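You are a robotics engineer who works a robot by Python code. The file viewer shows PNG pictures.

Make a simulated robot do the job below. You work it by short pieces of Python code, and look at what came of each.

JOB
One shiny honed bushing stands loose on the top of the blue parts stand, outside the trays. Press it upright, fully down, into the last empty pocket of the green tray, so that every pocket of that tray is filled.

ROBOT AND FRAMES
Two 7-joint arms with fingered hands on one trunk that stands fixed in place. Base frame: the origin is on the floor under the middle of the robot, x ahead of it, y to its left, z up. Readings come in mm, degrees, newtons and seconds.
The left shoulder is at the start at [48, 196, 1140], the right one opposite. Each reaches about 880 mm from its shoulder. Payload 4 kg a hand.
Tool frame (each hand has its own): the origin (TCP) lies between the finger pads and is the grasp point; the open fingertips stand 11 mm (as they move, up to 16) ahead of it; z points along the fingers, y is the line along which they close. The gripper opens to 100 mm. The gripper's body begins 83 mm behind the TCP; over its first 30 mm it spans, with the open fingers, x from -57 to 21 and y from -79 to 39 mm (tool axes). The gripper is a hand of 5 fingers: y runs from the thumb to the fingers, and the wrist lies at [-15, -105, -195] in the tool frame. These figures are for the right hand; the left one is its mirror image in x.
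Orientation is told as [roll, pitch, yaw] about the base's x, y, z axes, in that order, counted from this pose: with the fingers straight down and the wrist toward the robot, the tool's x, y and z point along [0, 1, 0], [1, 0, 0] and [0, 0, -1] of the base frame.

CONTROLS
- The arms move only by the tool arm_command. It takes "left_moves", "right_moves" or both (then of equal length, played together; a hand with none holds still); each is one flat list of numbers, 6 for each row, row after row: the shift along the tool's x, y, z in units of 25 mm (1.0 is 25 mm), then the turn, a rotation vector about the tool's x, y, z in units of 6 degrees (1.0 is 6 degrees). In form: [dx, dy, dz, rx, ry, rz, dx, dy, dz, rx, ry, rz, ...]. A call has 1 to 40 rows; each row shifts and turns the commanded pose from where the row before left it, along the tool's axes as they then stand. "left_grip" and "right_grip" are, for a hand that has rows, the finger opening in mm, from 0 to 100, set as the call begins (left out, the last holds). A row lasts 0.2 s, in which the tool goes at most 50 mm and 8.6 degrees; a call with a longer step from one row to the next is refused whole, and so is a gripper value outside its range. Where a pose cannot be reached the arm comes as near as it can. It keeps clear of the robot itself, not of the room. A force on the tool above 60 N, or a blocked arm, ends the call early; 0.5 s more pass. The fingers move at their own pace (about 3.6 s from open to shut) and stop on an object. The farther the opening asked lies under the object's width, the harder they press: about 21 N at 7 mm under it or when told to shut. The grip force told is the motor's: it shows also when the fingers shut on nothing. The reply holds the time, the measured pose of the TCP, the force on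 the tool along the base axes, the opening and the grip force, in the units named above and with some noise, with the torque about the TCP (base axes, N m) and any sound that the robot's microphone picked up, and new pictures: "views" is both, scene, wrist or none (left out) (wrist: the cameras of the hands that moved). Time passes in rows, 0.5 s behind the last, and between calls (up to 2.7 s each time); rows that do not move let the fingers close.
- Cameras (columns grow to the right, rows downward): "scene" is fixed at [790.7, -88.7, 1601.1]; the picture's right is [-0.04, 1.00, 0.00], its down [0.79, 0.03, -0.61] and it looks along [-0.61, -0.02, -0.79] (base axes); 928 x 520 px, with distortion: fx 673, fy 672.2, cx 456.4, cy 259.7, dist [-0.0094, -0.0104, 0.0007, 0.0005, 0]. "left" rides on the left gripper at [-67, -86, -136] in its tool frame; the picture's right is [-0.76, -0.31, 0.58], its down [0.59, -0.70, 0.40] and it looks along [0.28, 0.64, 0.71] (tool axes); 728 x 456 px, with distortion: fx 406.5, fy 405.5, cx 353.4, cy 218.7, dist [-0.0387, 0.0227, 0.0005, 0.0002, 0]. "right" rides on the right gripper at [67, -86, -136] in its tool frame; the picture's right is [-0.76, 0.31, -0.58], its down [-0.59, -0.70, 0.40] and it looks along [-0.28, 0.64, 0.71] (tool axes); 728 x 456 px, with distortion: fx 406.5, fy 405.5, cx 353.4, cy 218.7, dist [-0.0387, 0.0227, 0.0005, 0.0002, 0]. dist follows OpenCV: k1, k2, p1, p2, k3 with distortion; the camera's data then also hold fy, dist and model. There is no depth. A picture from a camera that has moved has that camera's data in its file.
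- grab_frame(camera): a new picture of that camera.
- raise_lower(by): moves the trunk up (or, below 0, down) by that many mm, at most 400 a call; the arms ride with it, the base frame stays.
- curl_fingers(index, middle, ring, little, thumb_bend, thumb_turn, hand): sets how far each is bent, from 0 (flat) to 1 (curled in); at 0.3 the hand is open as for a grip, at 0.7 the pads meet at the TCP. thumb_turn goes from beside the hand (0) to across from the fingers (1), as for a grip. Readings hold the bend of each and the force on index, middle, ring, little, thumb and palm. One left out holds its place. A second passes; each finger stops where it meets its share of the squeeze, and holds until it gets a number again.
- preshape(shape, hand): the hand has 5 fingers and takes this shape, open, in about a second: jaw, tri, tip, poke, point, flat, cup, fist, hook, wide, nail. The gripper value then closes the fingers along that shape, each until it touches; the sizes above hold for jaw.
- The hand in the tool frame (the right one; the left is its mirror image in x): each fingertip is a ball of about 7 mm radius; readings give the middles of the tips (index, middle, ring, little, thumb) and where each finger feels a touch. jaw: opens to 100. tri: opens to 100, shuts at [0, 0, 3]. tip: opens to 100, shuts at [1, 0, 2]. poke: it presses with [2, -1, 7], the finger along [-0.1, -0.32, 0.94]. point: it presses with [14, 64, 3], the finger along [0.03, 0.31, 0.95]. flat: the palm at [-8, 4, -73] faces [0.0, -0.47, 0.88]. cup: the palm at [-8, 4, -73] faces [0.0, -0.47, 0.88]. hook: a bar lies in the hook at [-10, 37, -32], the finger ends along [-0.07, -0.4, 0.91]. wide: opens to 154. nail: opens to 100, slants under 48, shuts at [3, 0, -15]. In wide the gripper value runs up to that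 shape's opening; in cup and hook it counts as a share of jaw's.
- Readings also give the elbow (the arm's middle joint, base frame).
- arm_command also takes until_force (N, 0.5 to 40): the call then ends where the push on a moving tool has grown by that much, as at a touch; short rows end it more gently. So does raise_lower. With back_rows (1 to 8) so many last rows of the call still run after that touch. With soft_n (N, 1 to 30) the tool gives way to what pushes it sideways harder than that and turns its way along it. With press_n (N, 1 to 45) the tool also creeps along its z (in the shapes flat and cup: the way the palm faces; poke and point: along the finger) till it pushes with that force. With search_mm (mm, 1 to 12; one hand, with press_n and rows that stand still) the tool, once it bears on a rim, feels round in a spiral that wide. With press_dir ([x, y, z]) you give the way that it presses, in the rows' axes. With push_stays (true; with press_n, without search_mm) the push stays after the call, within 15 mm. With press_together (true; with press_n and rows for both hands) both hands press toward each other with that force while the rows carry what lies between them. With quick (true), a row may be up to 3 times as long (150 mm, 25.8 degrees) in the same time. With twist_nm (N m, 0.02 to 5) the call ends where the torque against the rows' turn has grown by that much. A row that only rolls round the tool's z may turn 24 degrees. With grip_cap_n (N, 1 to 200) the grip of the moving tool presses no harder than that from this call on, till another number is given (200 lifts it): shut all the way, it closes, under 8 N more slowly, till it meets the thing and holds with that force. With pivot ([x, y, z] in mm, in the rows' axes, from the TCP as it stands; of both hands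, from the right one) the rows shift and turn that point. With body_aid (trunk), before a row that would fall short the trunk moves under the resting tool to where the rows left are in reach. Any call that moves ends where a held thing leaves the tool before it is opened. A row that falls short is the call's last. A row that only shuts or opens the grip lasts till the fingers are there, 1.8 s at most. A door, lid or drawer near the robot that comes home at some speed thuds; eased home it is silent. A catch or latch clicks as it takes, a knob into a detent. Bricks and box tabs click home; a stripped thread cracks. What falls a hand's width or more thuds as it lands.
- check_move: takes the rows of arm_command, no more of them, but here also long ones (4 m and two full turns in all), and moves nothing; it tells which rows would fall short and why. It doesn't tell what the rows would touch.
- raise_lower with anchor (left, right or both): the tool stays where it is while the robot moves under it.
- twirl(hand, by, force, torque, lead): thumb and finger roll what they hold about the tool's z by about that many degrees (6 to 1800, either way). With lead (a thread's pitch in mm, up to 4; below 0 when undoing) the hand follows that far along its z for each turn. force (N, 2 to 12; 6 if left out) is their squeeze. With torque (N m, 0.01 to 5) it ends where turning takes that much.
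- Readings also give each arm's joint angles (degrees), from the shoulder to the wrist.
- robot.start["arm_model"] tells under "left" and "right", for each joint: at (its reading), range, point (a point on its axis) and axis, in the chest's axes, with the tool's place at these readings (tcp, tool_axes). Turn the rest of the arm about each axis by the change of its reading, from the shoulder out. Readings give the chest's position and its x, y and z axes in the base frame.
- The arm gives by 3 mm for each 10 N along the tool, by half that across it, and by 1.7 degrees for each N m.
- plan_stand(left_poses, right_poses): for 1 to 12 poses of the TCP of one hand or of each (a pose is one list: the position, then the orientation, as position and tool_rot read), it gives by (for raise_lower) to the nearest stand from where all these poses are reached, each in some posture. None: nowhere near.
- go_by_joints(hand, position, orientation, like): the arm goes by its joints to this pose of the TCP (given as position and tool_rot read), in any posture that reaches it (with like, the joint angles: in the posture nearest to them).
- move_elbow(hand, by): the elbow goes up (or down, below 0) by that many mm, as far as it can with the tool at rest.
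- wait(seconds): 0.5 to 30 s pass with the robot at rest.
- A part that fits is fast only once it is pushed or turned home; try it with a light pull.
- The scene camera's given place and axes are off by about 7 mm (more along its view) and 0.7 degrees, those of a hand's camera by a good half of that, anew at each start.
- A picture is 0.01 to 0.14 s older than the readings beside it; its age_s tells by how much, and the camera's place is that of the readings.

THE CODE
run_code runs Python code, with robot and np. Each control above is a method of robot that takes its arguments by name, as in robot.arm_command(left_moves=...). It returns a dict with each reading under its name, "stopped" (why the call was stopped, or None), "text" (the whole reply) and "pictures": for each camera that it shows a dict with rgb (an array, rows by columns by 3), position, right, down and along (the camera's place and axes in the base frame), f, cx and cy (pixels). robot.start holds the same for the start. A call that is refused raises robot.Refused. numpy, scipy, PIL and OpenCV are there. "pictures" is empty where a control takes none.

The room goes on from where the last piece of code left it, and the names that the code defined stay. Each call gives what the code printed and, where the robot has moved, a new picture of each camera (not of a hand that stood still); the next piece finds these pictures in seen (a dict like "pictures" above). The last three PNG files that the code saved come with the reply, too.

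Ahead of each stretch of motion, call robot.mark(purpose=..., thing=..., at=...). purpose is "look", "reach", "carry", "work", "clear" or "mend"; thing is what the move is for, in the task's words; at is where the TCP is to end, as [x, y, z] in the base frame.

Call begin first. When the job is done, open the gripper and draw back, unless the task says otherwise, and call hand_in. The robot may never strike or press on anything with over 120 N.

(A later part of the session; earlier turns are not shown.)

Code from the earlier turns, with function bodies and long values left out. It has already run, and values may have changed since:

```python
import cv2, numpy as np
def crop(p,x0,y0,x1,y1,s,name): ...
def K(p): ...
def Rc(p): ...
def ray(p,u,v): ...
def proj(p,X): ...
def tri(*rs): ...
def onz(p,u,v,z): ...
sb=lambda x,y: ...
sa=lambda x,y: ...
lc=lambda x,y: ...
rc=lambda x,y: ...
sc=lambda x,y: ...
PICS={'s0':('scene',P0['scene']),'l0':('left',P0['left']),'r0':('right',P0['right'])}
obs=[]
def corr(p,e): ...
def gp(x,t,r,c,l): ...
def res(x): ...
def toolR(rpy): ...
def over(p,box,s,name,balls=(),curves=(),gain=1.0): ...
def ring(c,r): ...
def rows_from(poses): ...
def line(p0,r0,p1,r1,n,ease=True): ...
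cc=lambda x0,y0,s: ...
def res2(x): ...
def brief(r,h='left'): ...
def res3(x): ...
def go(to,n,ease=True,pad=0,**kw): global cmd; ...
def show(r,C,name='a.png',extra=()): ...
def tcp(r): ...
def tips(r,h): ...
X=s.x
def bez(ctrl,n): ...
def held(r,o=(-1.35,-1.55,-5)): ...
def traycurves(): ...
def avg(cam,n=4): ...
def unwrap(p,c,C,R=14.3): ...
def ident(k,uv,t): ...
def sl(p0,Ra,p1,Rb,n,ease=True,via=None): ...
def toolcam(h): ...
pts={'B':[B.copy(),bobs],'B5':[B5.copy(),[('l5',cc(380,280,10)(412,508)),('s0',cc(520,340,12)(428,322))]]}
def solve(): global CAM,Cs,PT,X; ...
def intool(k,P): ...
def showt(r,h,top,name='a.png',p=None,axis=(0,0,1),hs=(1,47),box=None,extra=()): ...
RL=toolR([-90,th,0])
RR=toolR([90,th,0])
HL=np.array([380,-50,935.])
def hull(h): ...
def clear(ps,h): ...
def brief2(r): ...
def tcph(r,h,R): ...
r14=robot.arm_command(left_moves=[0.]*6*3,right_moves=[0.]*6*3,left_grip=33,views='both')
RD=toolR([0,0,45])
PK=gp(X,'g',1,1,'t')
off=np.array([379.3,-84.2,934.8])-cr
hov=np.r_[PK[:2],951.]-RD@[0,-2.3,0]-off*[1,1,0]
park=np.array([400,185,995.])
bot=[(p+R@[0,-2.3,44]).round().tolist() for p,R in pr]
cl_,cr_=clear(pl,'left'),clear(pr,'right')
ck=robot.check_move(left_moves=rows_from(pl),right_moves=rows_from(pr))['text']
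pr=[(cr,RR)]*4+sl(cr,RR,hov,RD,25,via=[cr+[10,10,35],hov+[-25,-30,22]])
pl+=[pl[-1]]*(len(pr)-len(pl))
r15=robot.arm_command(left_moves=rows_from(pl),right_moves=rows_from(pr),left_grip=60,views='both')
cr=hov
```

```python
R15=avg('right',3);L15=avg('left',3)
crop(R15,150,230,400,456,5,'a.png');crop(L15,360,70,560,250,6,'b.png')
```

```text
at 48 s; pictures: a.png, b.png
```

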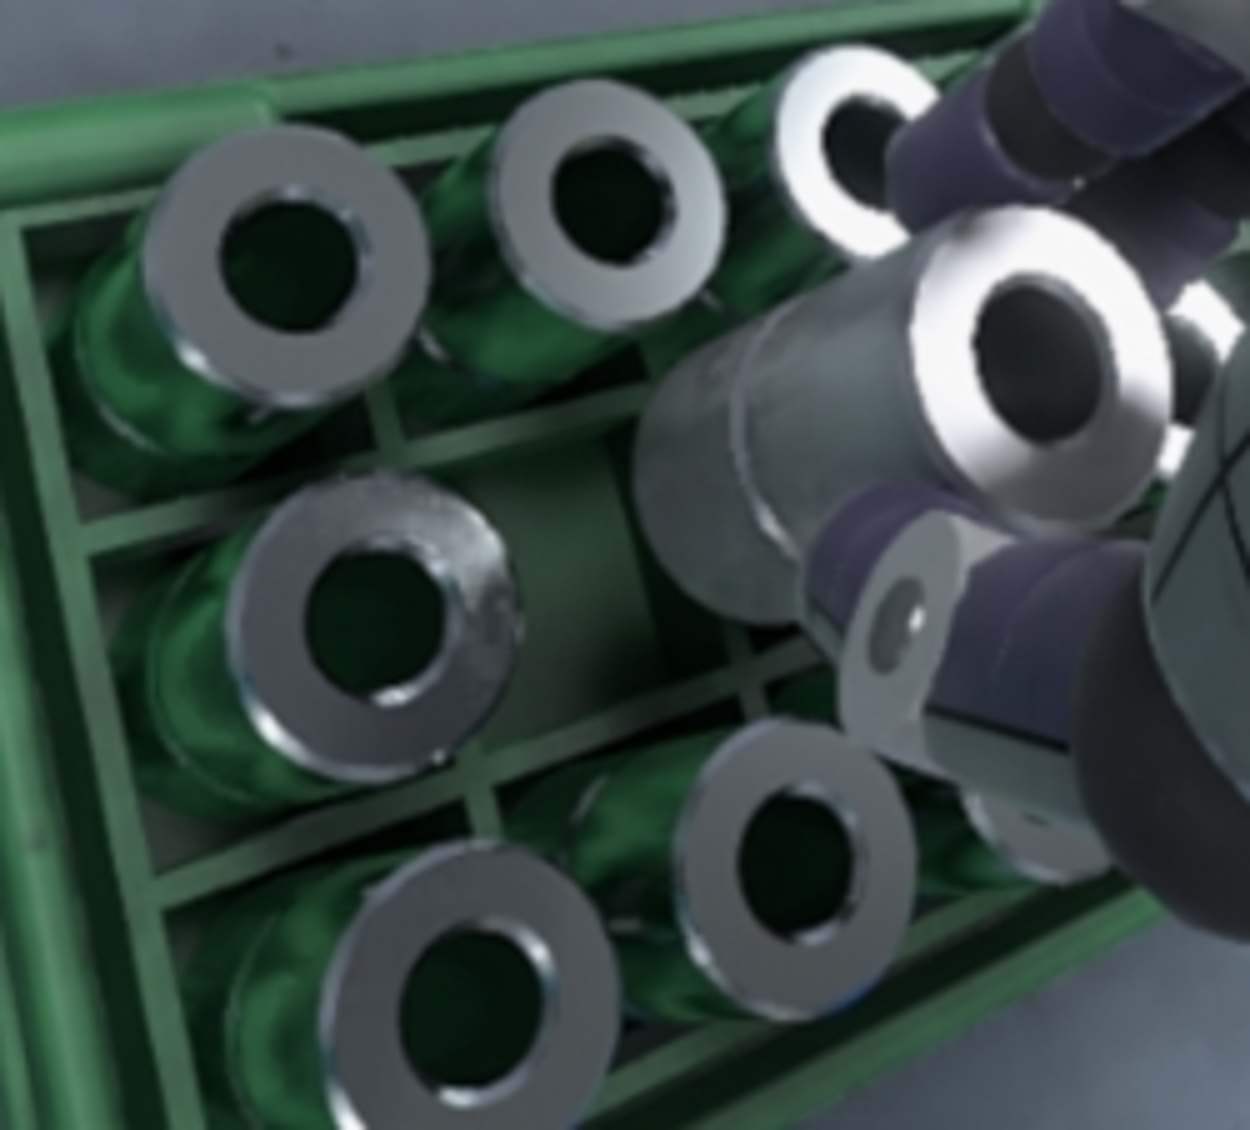

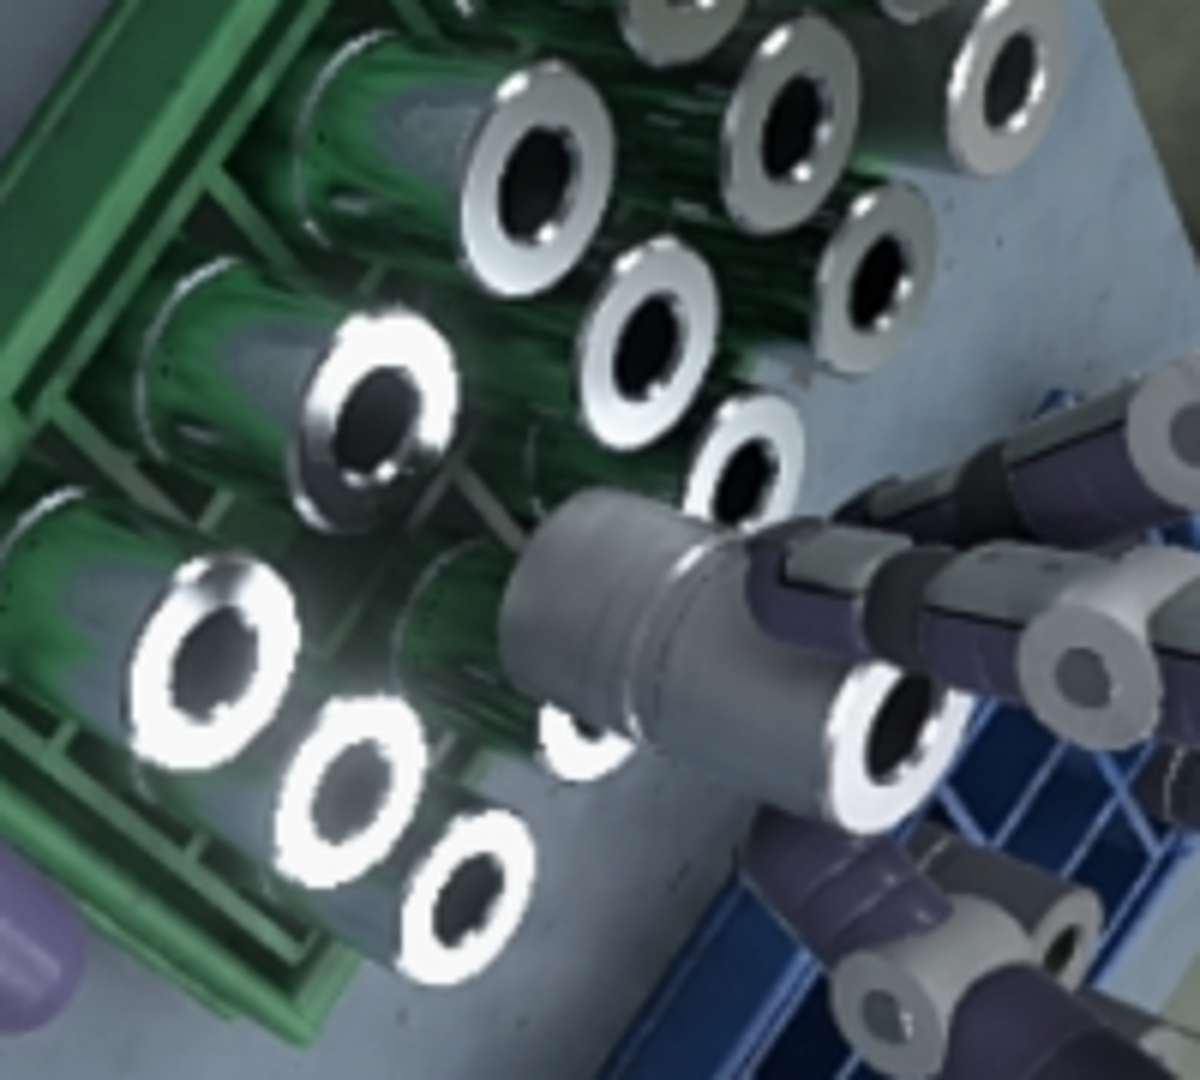

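```python
PICS['r15']=('right',R15);PICS['l15']=('left',L15)
f=cc(150,230,5)
for (a,b),uv in {(0,2):(294,259),(1,2):(614,201),(0,1):(382,620),(1,0):(802,864),(0,0):(479,1011)}.items(): obs.append(('r15','g',a,b,'t',f(*uv)))
for (a,b),uv in {(.5,.5):(474,779),(1.5,.5):(747,672),(-.5,.5):(143,899),(-.5,1.5):(74,544)}.items(): obs.append(('r15','g',a,b,'w',f(*uv)))
g_=cc(360,70,6)
for (a,b),uv in {(0,2):(217,663),(0,1):(352,791),(0,0):(470,898),(1,2):(379,421),(2,2):(539,181),(2,1):(650,345),(3,1):(794,126),(3,0):(878,279),(4,0):(1012,75)}.items(): obs.append(('l15','g',a,b,'t',g_(*uv)))
for (a,b),uv in {(.5,2.5):(52,398),(1.5,2.5):(208,171),(1.5,.5):(455,466)}.items(): obs.append(('l15','g',a,b,'w',g_(*uv)))
pts['H']=[np.array([503,66,957.]),[('r15',f(1046,357)),('l15',g_(902,727))]]
solve()
PK=gp(X,'g',1,1,'t');print('pocket',PK,'top in tool',intool('r15',PT['H']),'pocket in tool',intool('r15',PK),intool('r15',PK-[0,0,32]))
Hh=PT['H']
over(R15,(150,230,400,456),5,'a.png',[],[(CAM['r15'],ring(Hh-[0,0,h],14.2),(255,0,0)) for h in (1,49)]+[(CAM['r15'],c,(255,255,0)) for c in traycurves()],gain=1.3)
over(L15,(360,70,560,250),6,'b.png',[],[(CAM['l15'],ring(Hh-[0,0,h],14.2),(255,0,0)) for h in (1,49)]+[(CAM['l15'],c,(255,255,0)) for c in traycurves()],gain=1.3)
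```

```text
[[ 2.56 -7.31  7.07  0.2   0.01  0.77]
 [-4.   -1.94  2.83 -0.03  0.01 -0.22]
 [-0.93 -1.67 -3.67  0.06 -0.14 -0.03]]
[ 503.66   66.08    0.07  503.46 -183.59    0.1    35.86   35.84  894.    861.63    0.69]
[0.44 0.39 0.09 0.47 0.41 0.09 0.06 0.06 0.67 0.68 0.73]
['l0', 'r0', 'l1', 'l2', 'l5', 'l4', 'r15', 'l15']
[[-0.1  -0.06  1.15 -0.09  0.05 -0.05]
 [-0.99  0.34  0.24  0.03 -0.08  0.03]
 [-0.67 -0.51  0.13  0.05 -0.06  0.01]
 [-0.14  0.09 -0.01 -0.01 -0.01  0.  ]
 [-0.78  0.37 -0.91  0.01 -0.07 -0.04]
 [ 0.75 -0.64 -0.32  0.11  0.09 -0.06]
 [-0.28  0.4  -0.5  -0.08 -0.03 -0.03]
 [-0.25  0.03  0.11 -0.04 -0.05  0.1 ]]
{'B': array([ 393.75, -228.46,  889.51]), 'B5': array([391.93,  14.91, 889.51]), 'H': array([503.03,  67.92, 957.49])}
rms
0.7609672057490942
3.0850192130239407
pocket [503.66  66.08 894.  ] top in tool [-0.16 -2.74 -4.94] pocket in tool [-1.8  -3.35 58.55] [-1.75 -3.23 90.55]
at 48 s; pictures: a.png, b.png
```

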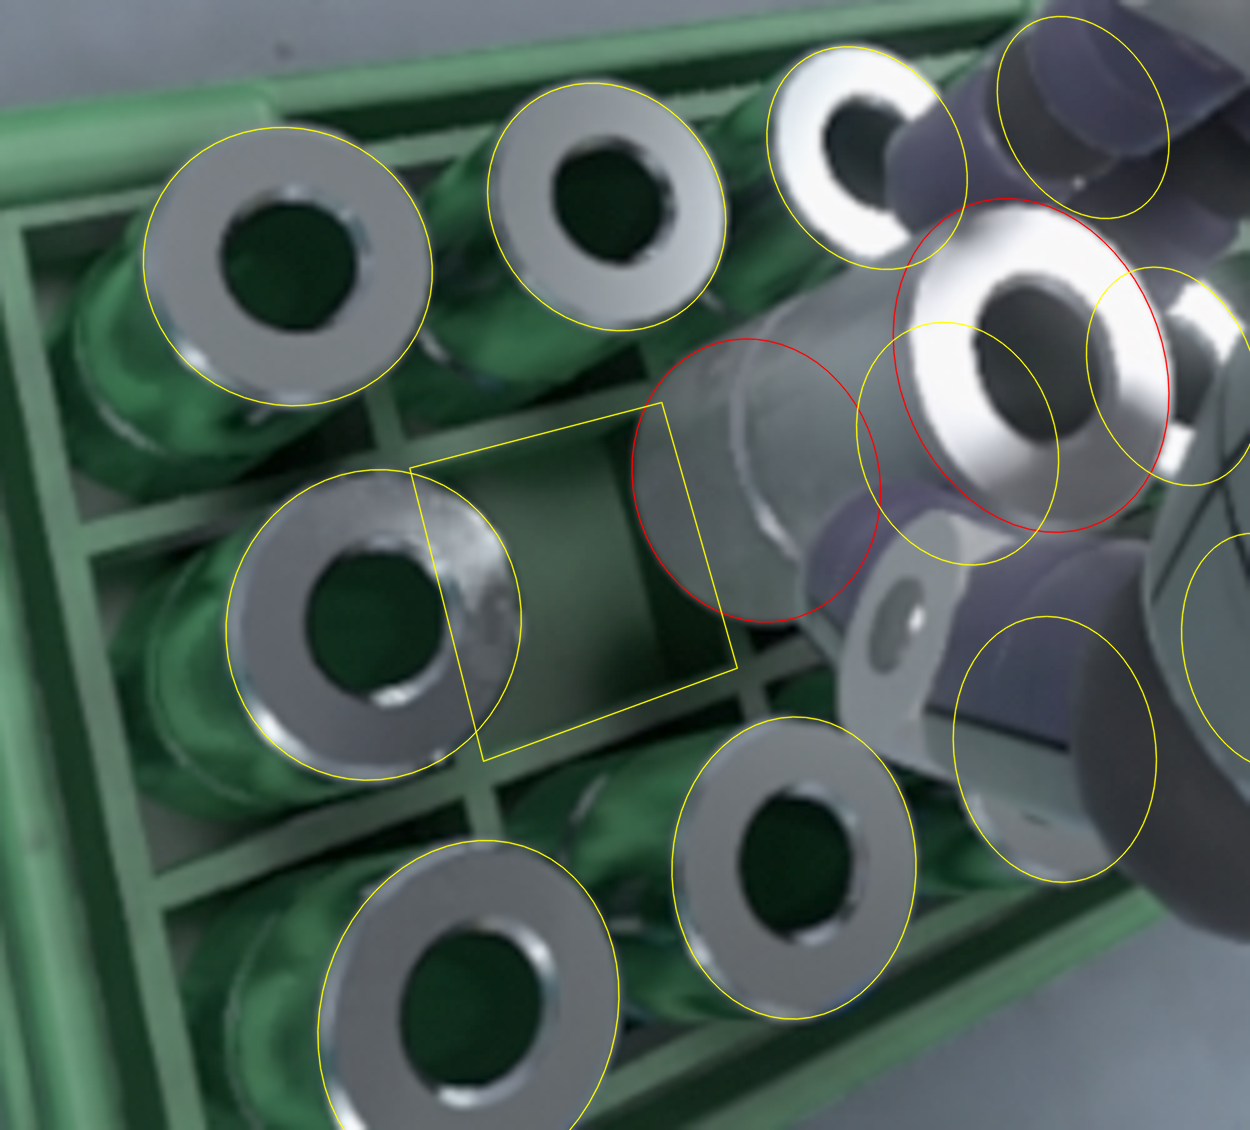

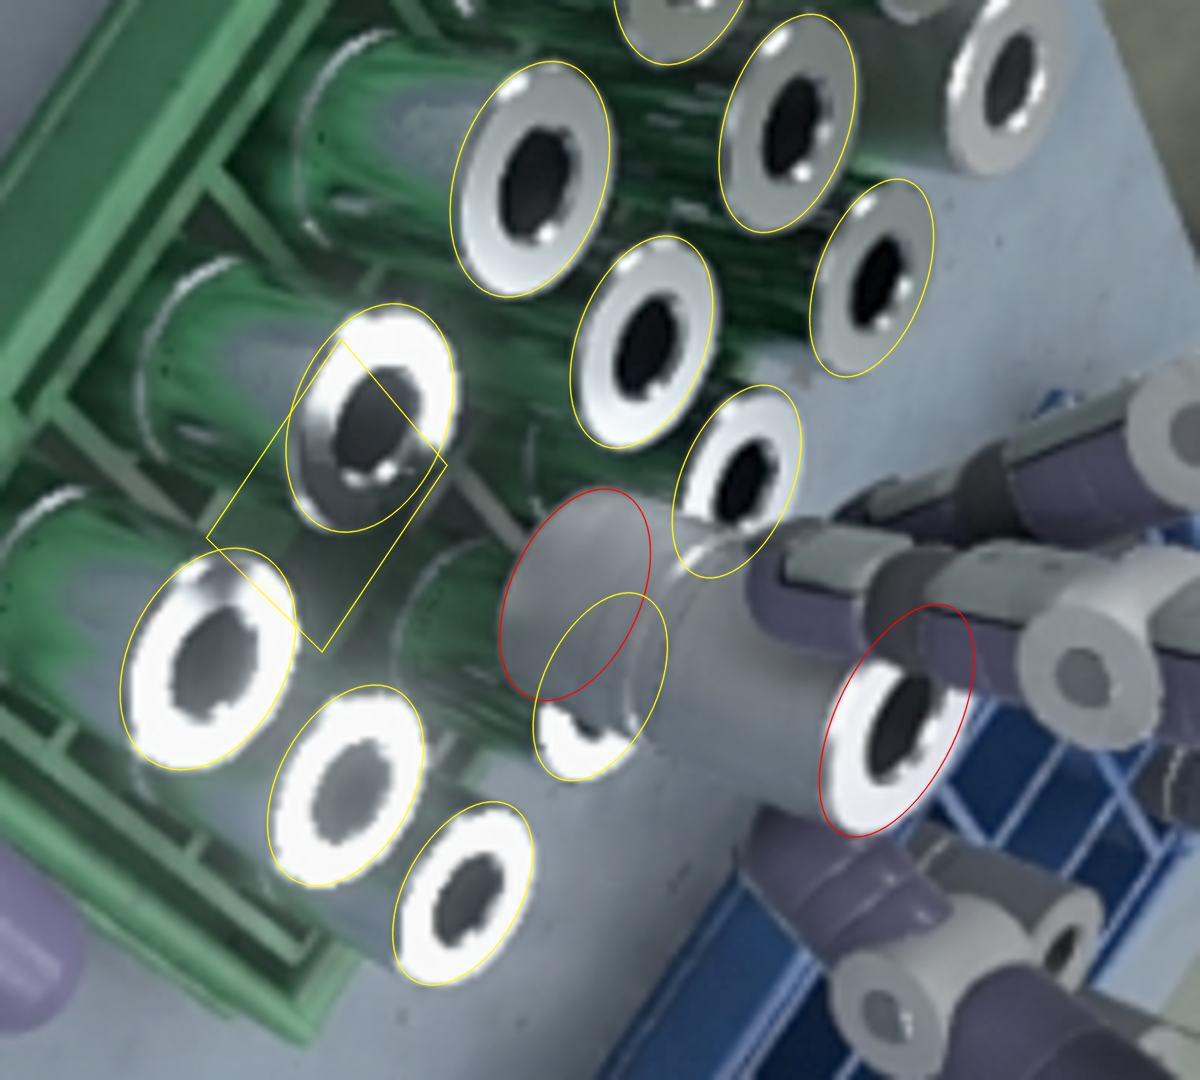

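```python
n=cr+[.6,-1.8,-47]
robot.mark(purpose="carry",thing="shiny honed bushing into the empty pocket of the green tray",at=[505.4,68,905.5])
r16=robot.arm_command(right_moves=rows_from(sl(cr,RD,n,RD,12,via=[cr+[.6,-1.8,-8],cr+[.6,-1.8,-20]])),until_force=2.5,views='both');cr=n;brief2(r16)
L16=robot.grab_frame(camera='left')['pictures']['left'];R16=r16['pictures']['right'];c=corr(R16,X[12:18])
H2=Hh+[.6,-1.8,-47]
over(R16,(150,230,420,456),5,'a.png',[],[(c,ring(H2-[0,0,h],14.2),(255,0,0)) for h in (1,49)]+[(c,k,(255,255,0)) for k in traycurves()],gain=1.3)
over(L16,(360,70,560,250),6,'b.png',[],[(CAM['l15'],ring(H2-[0,0,h],14.2),(255,0,0)) for h in (1,49)],gain=1.3)
```

```text
stopped stopped in row 12 (right hand): the force on the tool changed by as much as was asked; the commanded pose now lies on the row's line, as far along as the tool got
t: 51.3
left_position: [399.7, 183.4, 996.0]
left_tool_rot: [-89.4, 65.0, 0.4]
left_ft_force: [0.1, 0.3, -0.7]
left_ft_torque: [0.01, -0.04, 0.01]
left_opening: 57.8
left_grip_force: 0.1
left_shape: tri
left_bend: [0.46, 0.46, 0.94, 0.96, 0.46, 1.0]
left_finger forces: [0.1, 0.0, 0.1, 0.0, 0.0, 0.0]
left_fingertips: [[-8.5, 37.1, 2.9], [8.6, 36.2, 4.5], [22.2, -16.8, -41.0], [33.1, -16.0, -48.7], [-0.2, -38.5, 2.9]]
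left_joint angles: [23.3, 91.8, -29.3, 127.0, 133.6, -40.0, 86.6]
left_elbow: [74.5, 539.7, 1143.5]
right_position: [504.9, 67.5, 906.2]
right_tool_rot: [0.1, 0.2, 44.9]
right_ft_force: [-0.1, 0.6, -2.1]
right_ft_torque: [-0.01, -0.04, 0.02]
right_opening: 18.9
right_grip_force: 12.1
right_shape: tri
right_bend: [0.63, 0.63, 1.0, 1.0, 0.6, 1.0]
right_finger forces: [6.9, 6.1, 0.0, 0.0, 12.1, 0.1]
right_fingertips: [[8.9, 13.8, 4.7], [-7.8, 16.5, 3.1], [-22.9, -19.3, -54.8], [-32.2, -16.6, -63.5], [-0.2, -20.3, 3.2]]
right_touch: [[7.6, 9.2, 4.1], [-7.3, 11.1, 2.7], -, -, [-0.1, -16.1, 2.6]]
right_joint angles: [66.6, 22.0, -62.6, 108.9, 49.8, -80.0, 29.3]
right_elbow: [343.3, -298.4, 994.0]
right joints allow a turn about the tool's z of: [160.0, -190.0]
stopped in row 12 (right hand): the force on the tool changed by as much as was asked; the commanded pose now lies on the row's line, as far along as the tool got
at 51 s; pictures: scene, right, a.png, b.png
```

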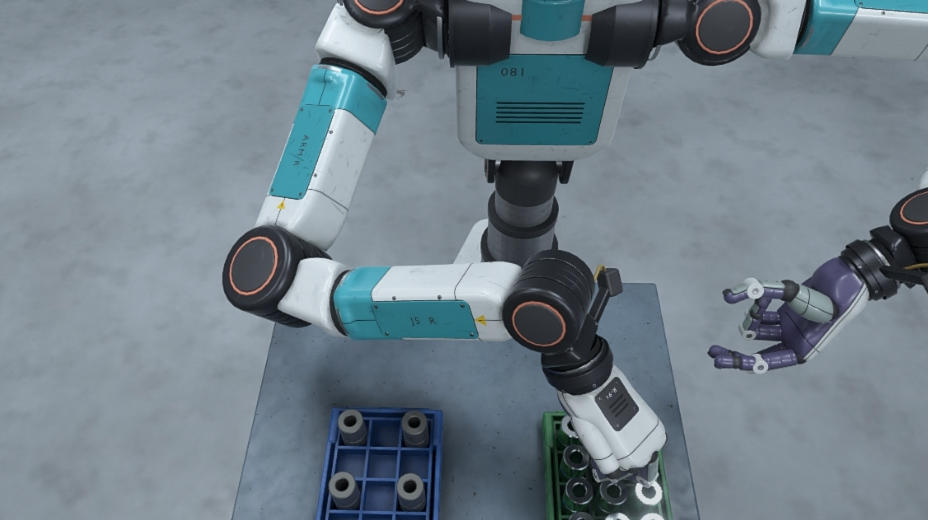

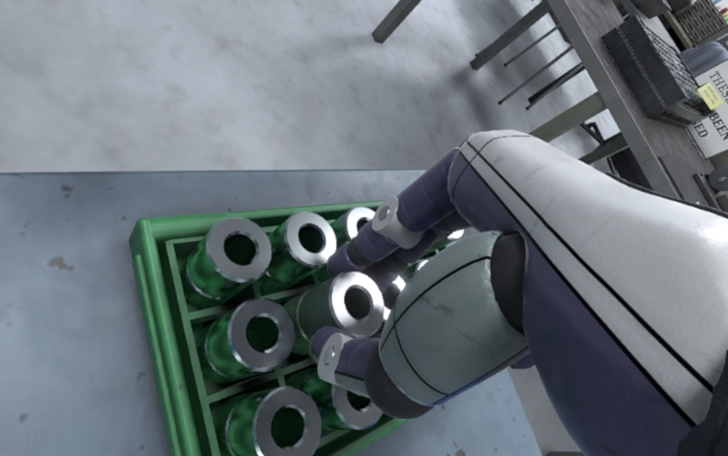

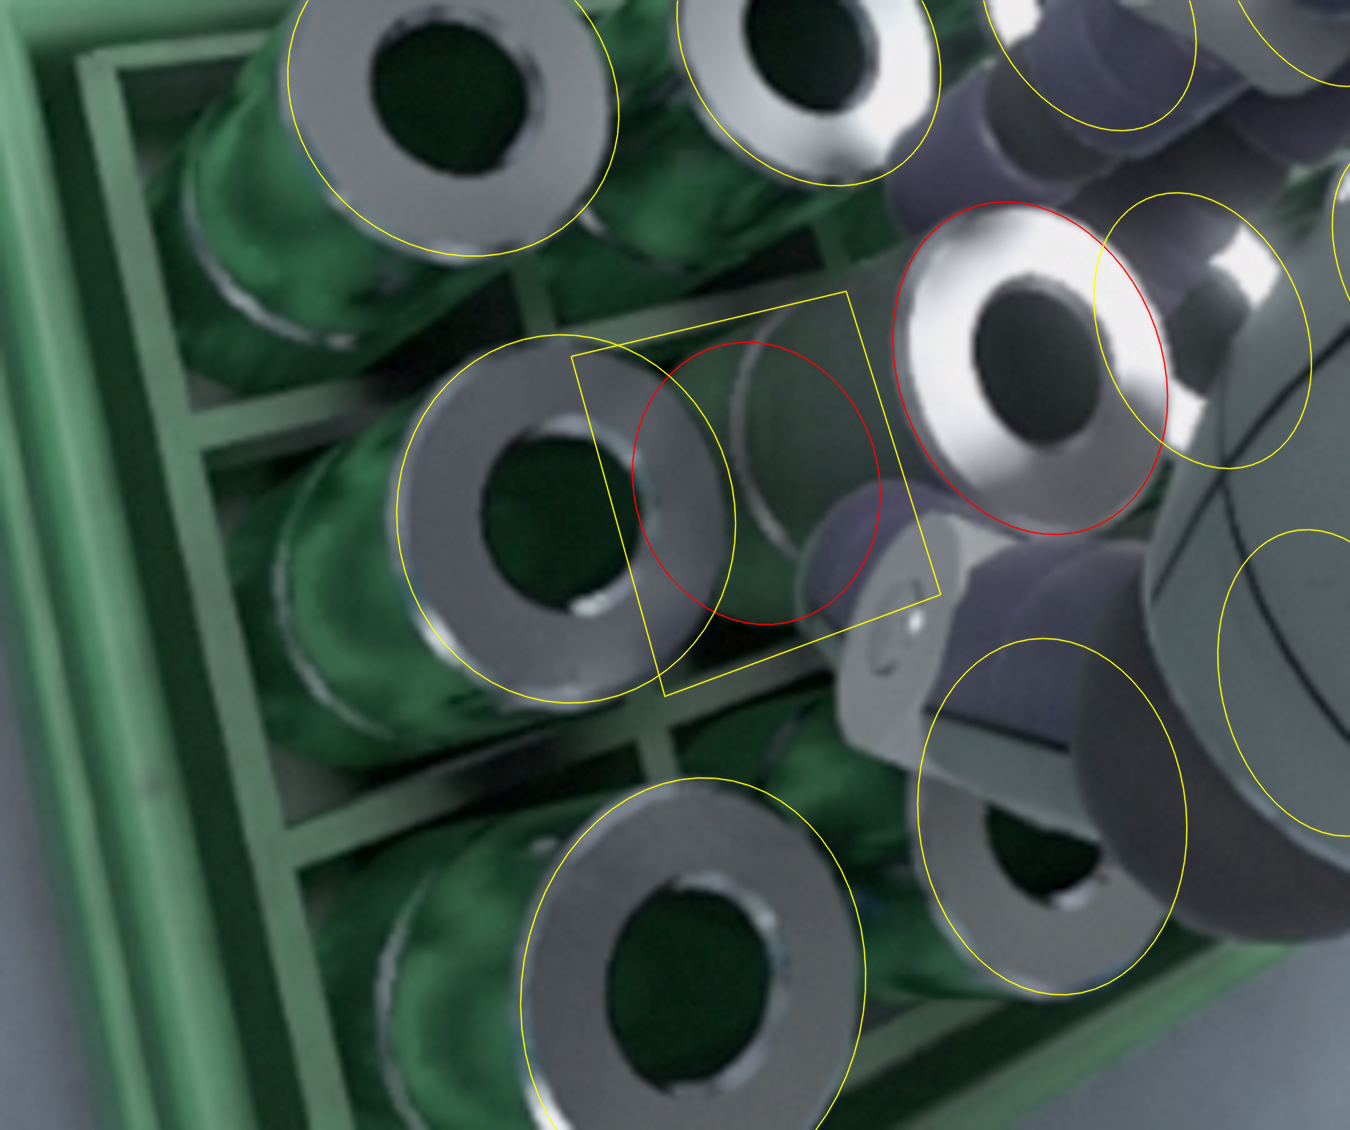

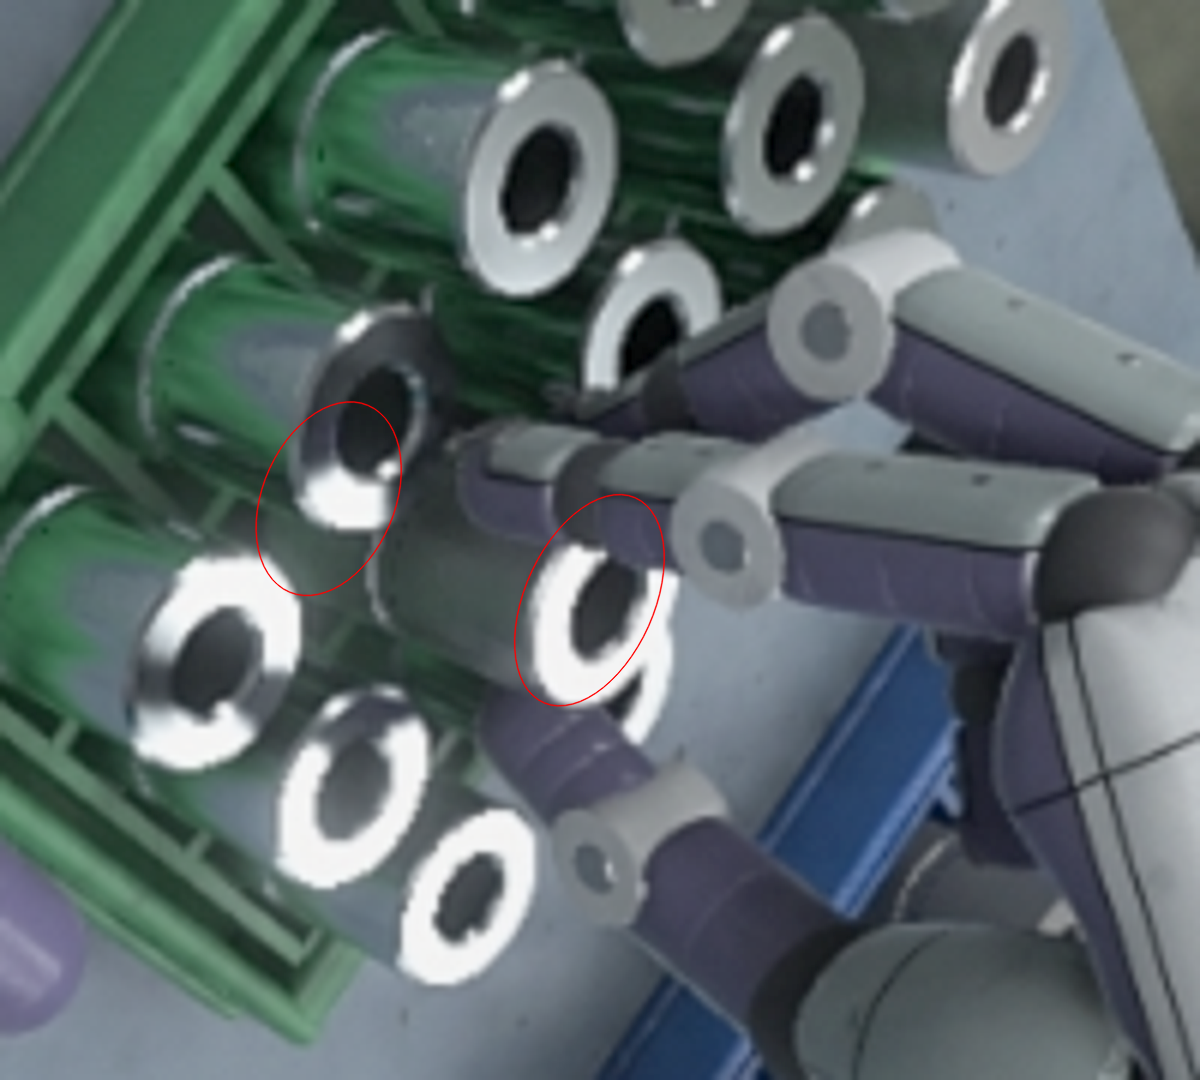

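```python
r17=robot.arm_command(right_moves=[0,0,.75/25,0,0,0]*3+[0.]*12,until_force=5,views='wrist')
def briefr(r):
    print('stopped',r['stopped'])
    for l in r['text'].split('\n'):
        if not l.startswith(('chest','trunk','left')): print(l)
briefr(r17)
def views(gain=1.3):
    L=avg('left',2);R=avg('right',2);c=corr(R,X[12:18]);cl=corr(L,X[6:12])
    over(R,(150,200,420,456),5,'a.png',[],[(c,ring(PK-[0,0,1],14.2),(255,0,0))],gain=gain)
    over(L,(360,70,560,250),6,'b.png',[],[(cl,ring(PK-[0,0,1],14.2),(255,0,0))],gain=gain)
    return L,R
_=views()
```

```text
stopped None
t: 52.5
right_position: [504.0, 67.1, 904.6]
right_tool_rot: [0.0, 0.1, 44.8]
right_ft_force: [0.4, 0.0, 0.6]
right_mean force: [0.41, -0.7, 0.85]
right_ft_torque: [0.07, -0.02, -0.01]
right_opening: 18.3
right_grip_force: 11.8
right_shape: tri
right_bend: [0.63, 0.63, 1.0, 1.0, 0.6, 1.0]
right_finger forces: [9.1, 5.8, 0.0, 0.0, 12.5, 0.0]
right_fingertips: [[8.9, 13.8, 4.7], [-9.5, 15.4, 3.7], [-22.9, -19.3, -54.8], [-32.2, -16.6, -63.5], [1.4, -21.6, 3.2]]
right_touch: [[8.5, 12.8, 4.7], [-7.6, 12.4, 3.8], -, -, [1.5, -15.8, 3.5]]
right_joint angles: [66.3, 22.1, -62.6, 109.1, 49.6, -79.8, 29.3]
right_elbow: [340.8, -300.4, 990.0]
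right joints allow a turn about the tool's z of: [160.0, -190.0]
at 53 s; pictures: scene, a.png, b.png
```

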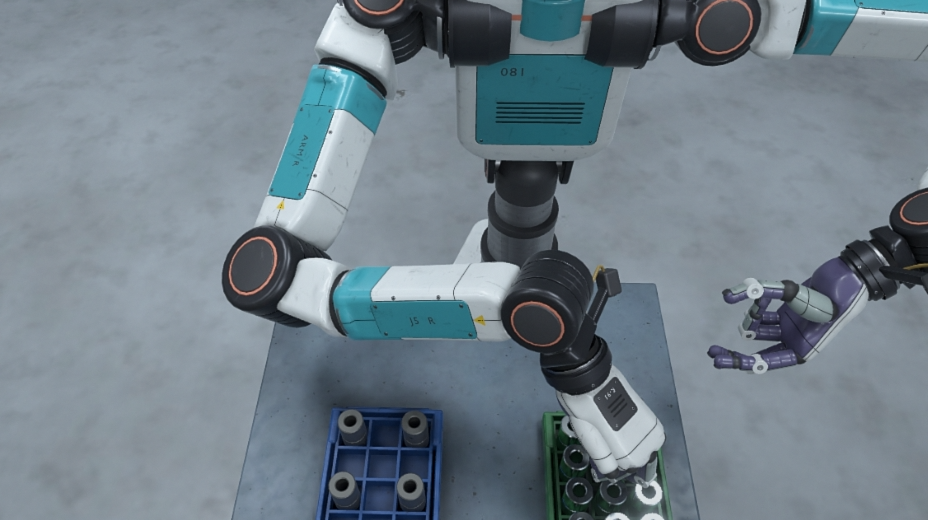

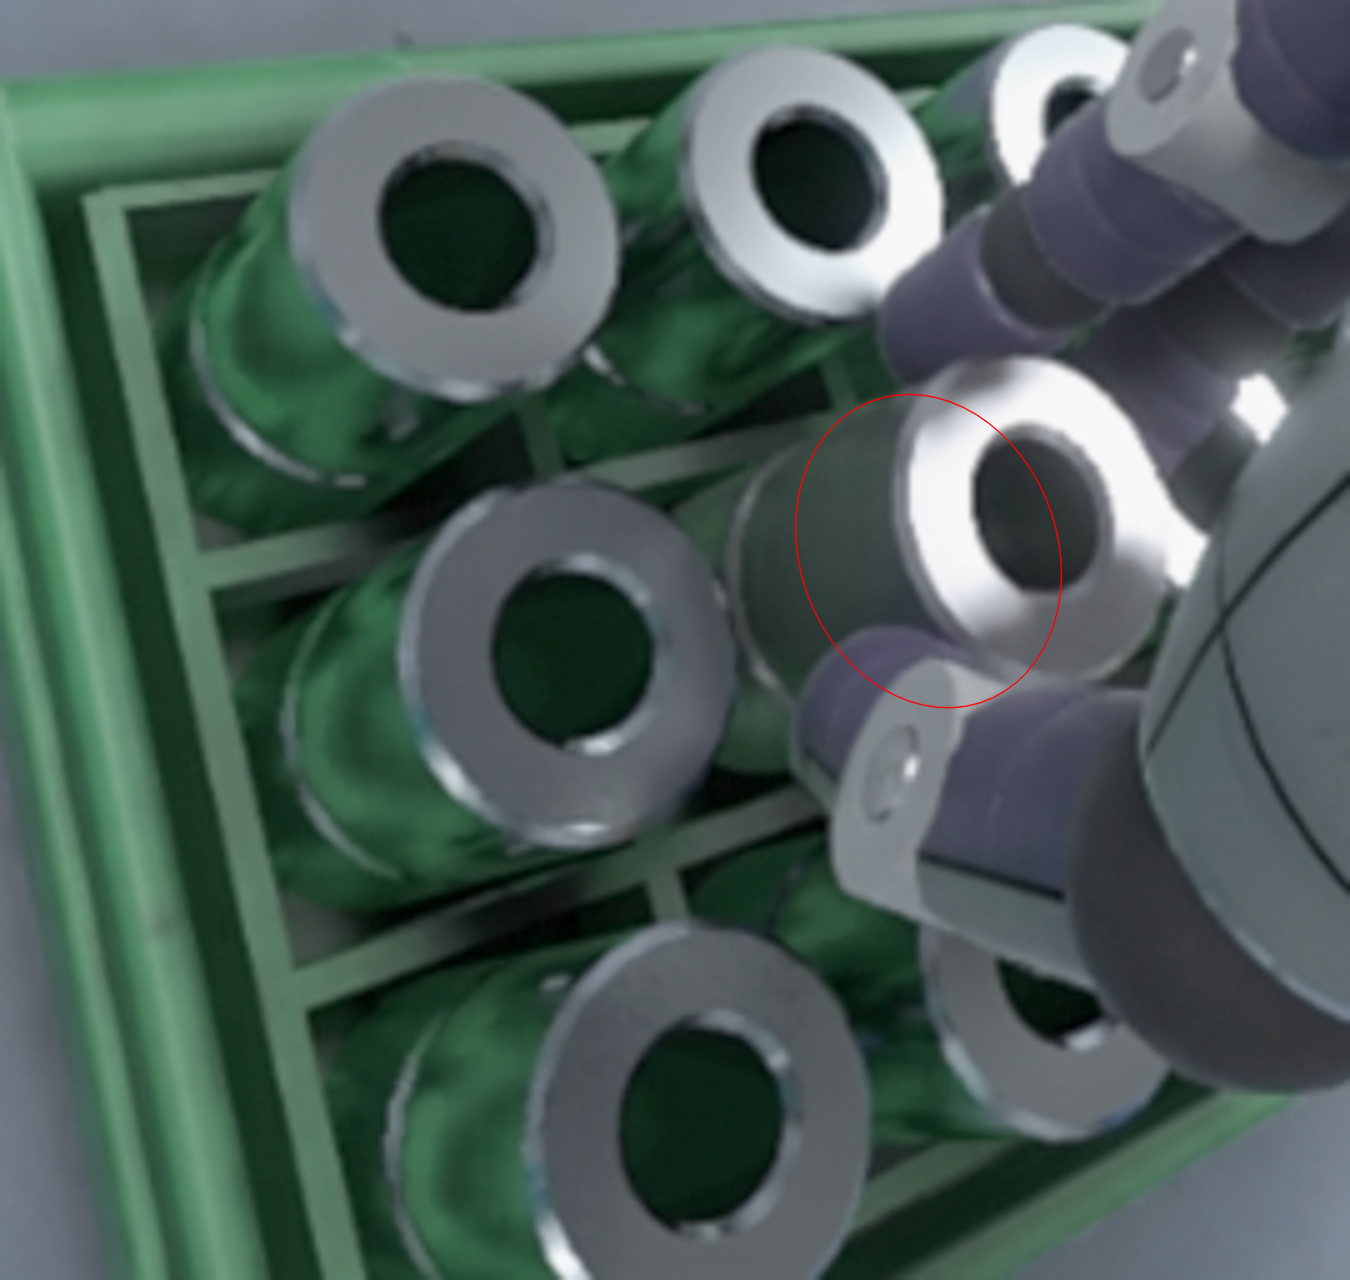

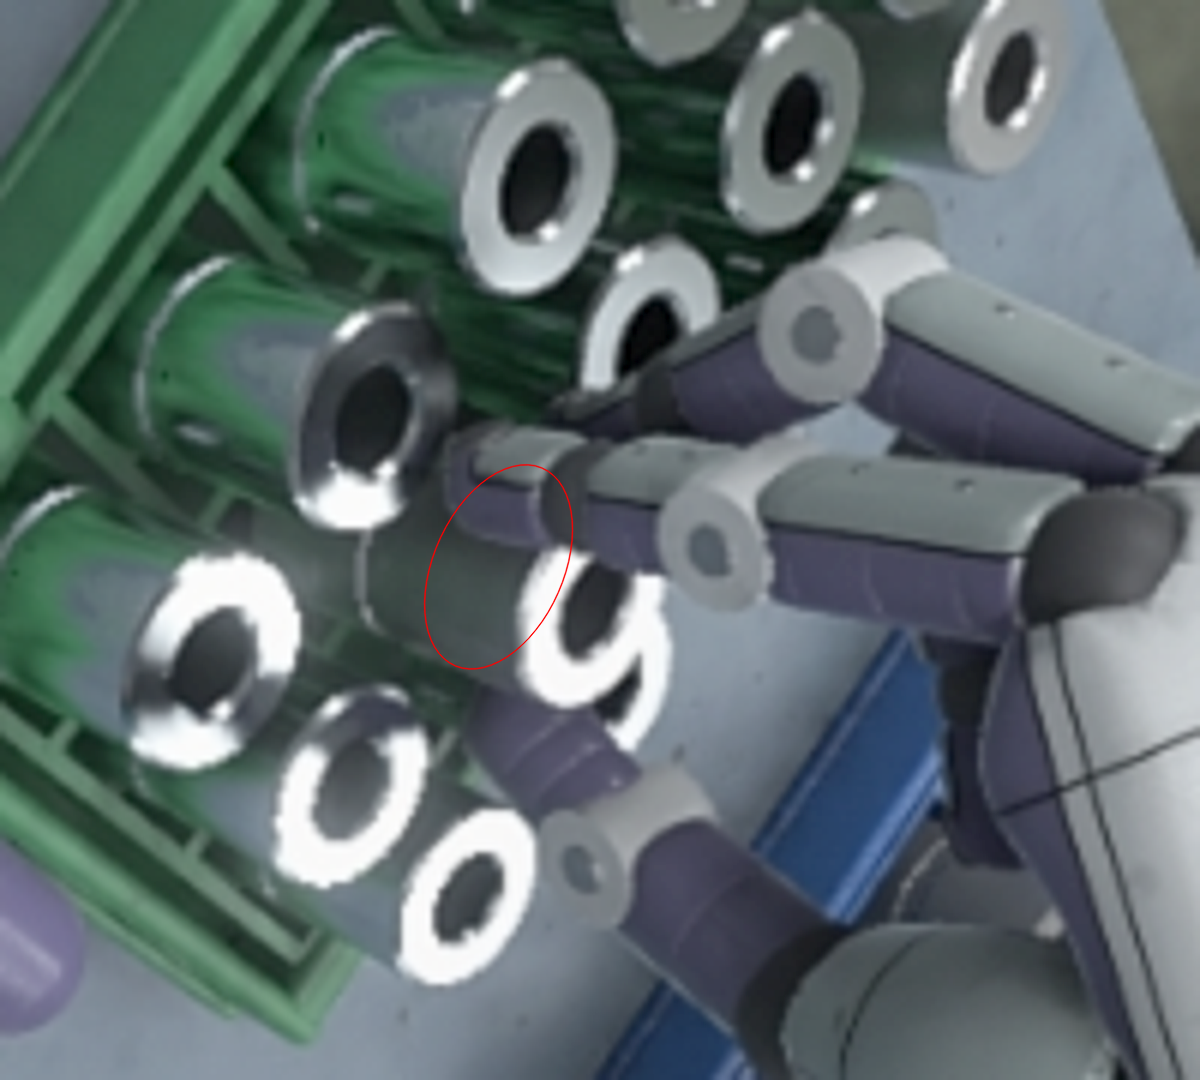

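```python
r18=robot.arm_command(right_moves=[0.]*6+[0,0,-.7/25,0,0,0]*2+[0.]*12,right_grip=28,views='wrist');briefr(r18)
_=views()
```

```text
stopped None
t: 54.8
right_position: [505.3, 66.6, 905.5]
right_tool_rot: [0.1, 0.2, 44.9]
right_ft_force: [-1.1, 0.5, -0.4]
right_mean force: [-0.84, 0.17, 0.25]
right_ft_torque: [0.01, 0.02, 0.02]
right_opening: 30.4
right_grip_force: 0.1
right_shape: tri
right_bend: [0.61, 0.59, 1.0, 1.0, 0.57, 1.0]
right_finger forces: [0.0, 0.6, 0.0, 0.0, 0.0, 0.0]
right_fingertips: [[8.5, 18.9, 3.6], [-9.5, 20.6, 3.4], [-23.1, -18.4, -54.1], [-32.2, -16.6, -63.5], [0.1, -25.2, 3.5]]
right_touch: [-, [-13.3, 22.9, 10.6], -, -, -]
right_joint angles: [66.5, 22.0, -62.6, 109.0, 49.7, -80.0, 29.3]
right_elbow: [343.7, -300.5, 994.7]
right joints allow a turn about the tool's z of: [160.0, -190.0]
at 55 s; pictures: scene, right, a.png, b.png
```

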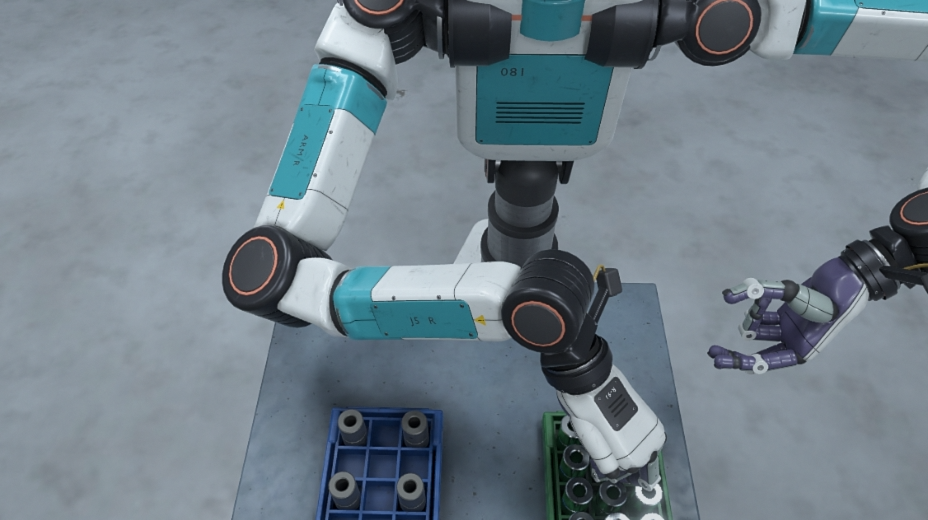

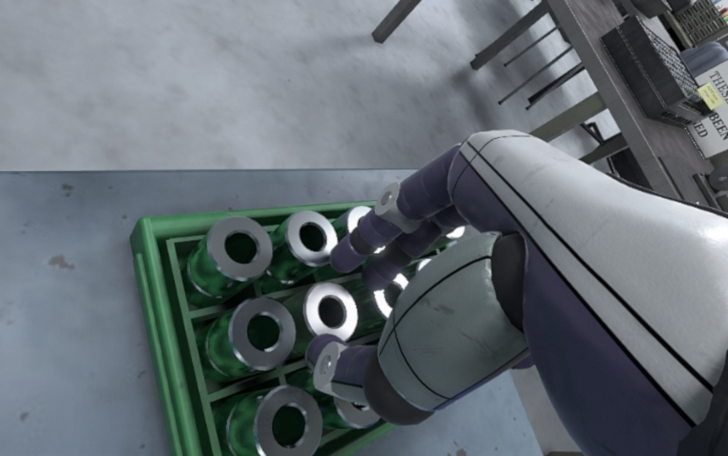

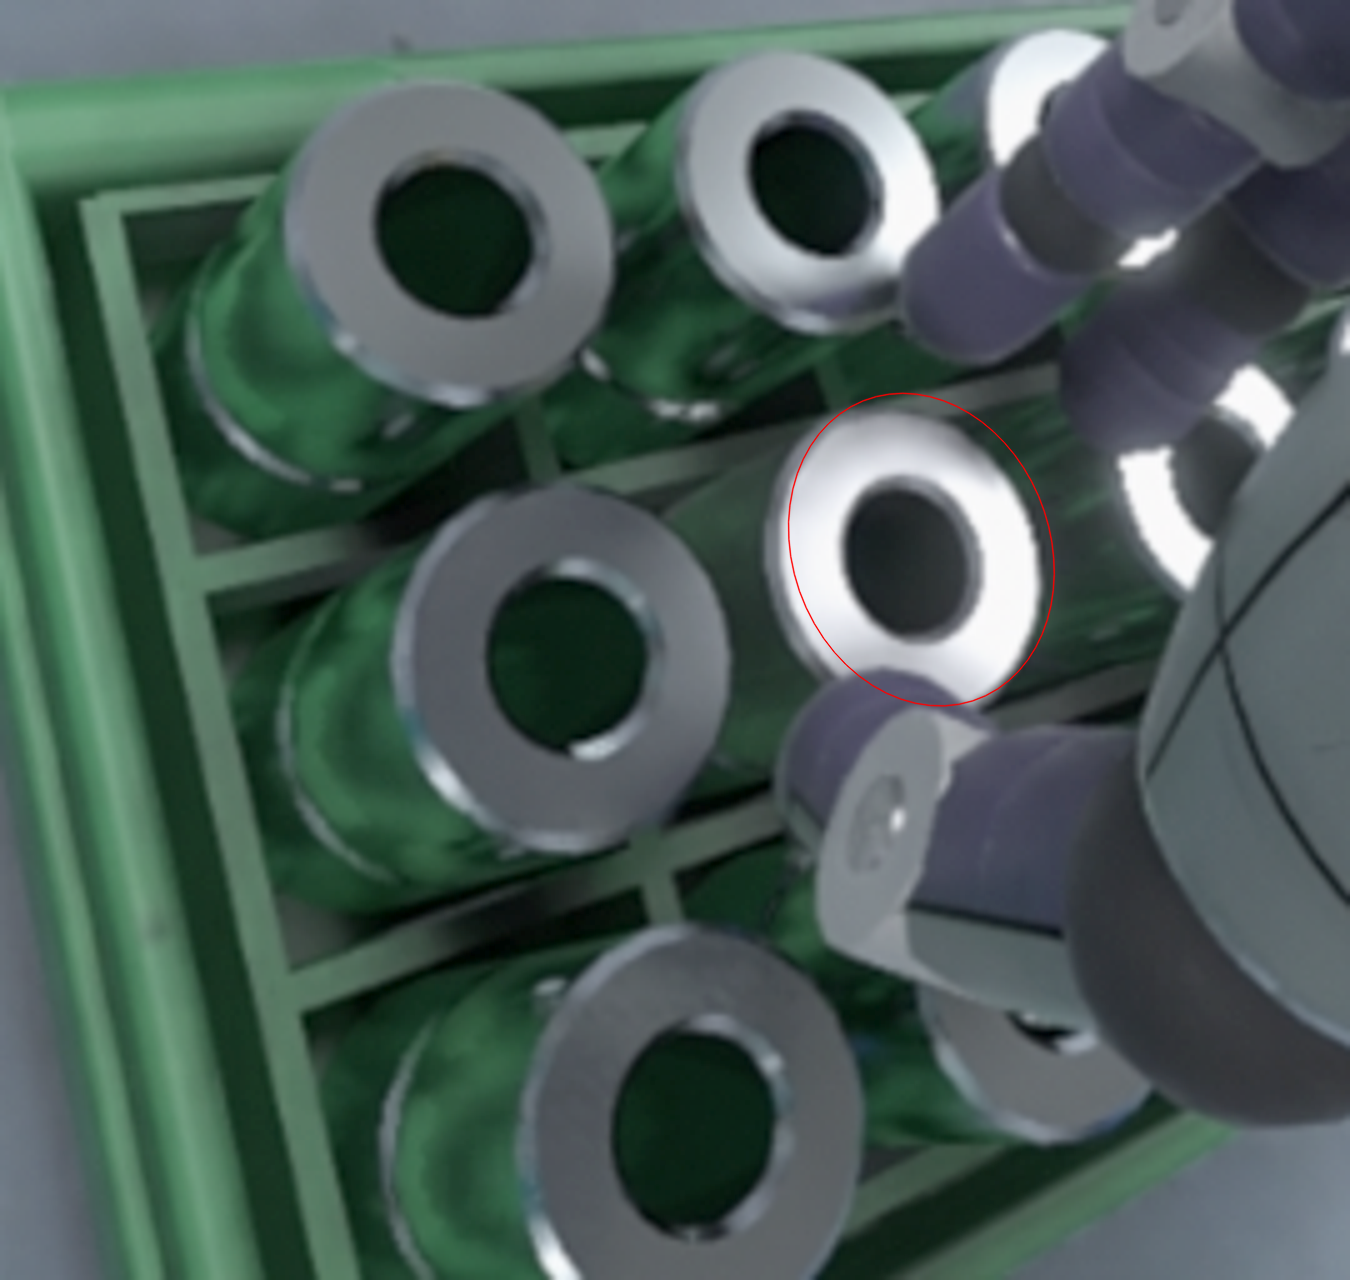

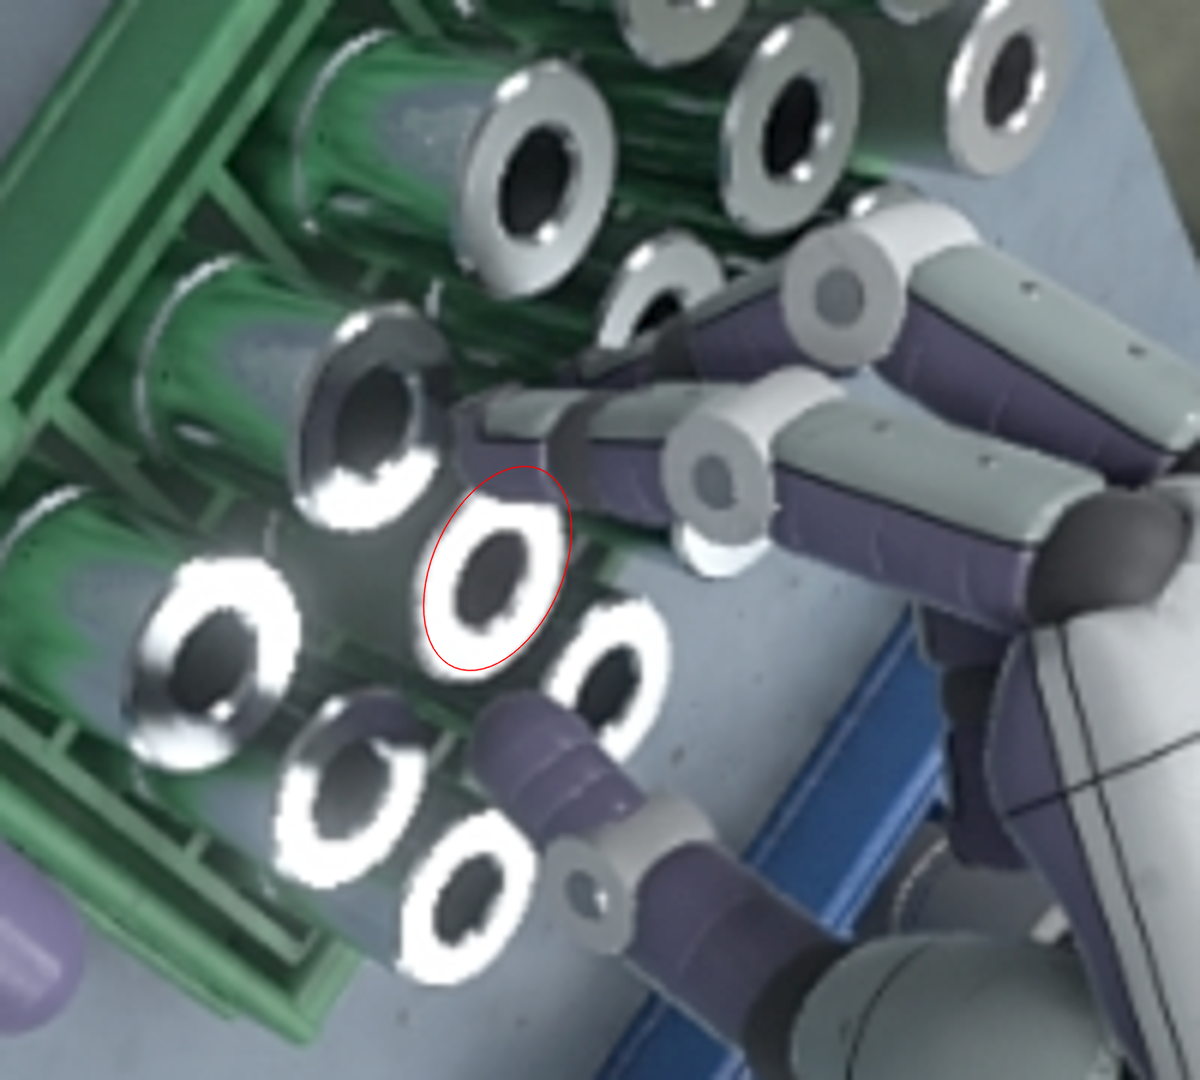

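```python
robot.mark(purpose="work",thing="press the shiny honed bushing fully down in its pocket",at=[502.3,66,905])
cr=np.array([504.8,67.3,905.5])
n=cr+[0,0,9];r19=robot.arm_command(right_moves=rows_from(sl(cr,RD,n,RD,3)));cr=n
n=np.array([502.3,65.8,912]);r20=robot.arm_command(right_moves=rows_from(sl(cr,RD,n,RD,5)),right_grip=0,grip_cap_n=8,views='wrist');cr=n;briefr(r20)
_=views()
```

```text
stopped None
t: 58.6
right_position: [504.4, 65.3, 913.9]
right_tool_rot: [-0.1, 0.2, 44.8]
right_ft_force: [0.5, 0.1, -0.6]
right_ft_torque: [-0.01, -0.01, 0.08]
right_opening: 0.0
right_grip_force: 2.9
right_shape: tri
right_bend: [0.71, 0.71, 0.98, 1.0, 0.7, 1.0]
right_finger forces: [0.1, 0.0, 0.0, 0.1, 0.0, 0.0]
right_fingertips: [[9.1, 6.1, 2.3], [-8.8, 4.0, 3.4], [-22.9, -19.8, -47.3], [-31.6, -16.8, -56.3], [0.6, -3.7, 3.5]]
right_joint angles: [66.9, 22.3, -62.1, 109.8, 50.3, -80.9, 29.6]
right_elbow: [344.5, -300.3, 998.1]
right joints allow a turn about the tool's z of: [170.0, -190.0]
at 59 s; pictures: scene, right, a.png, b.png
```

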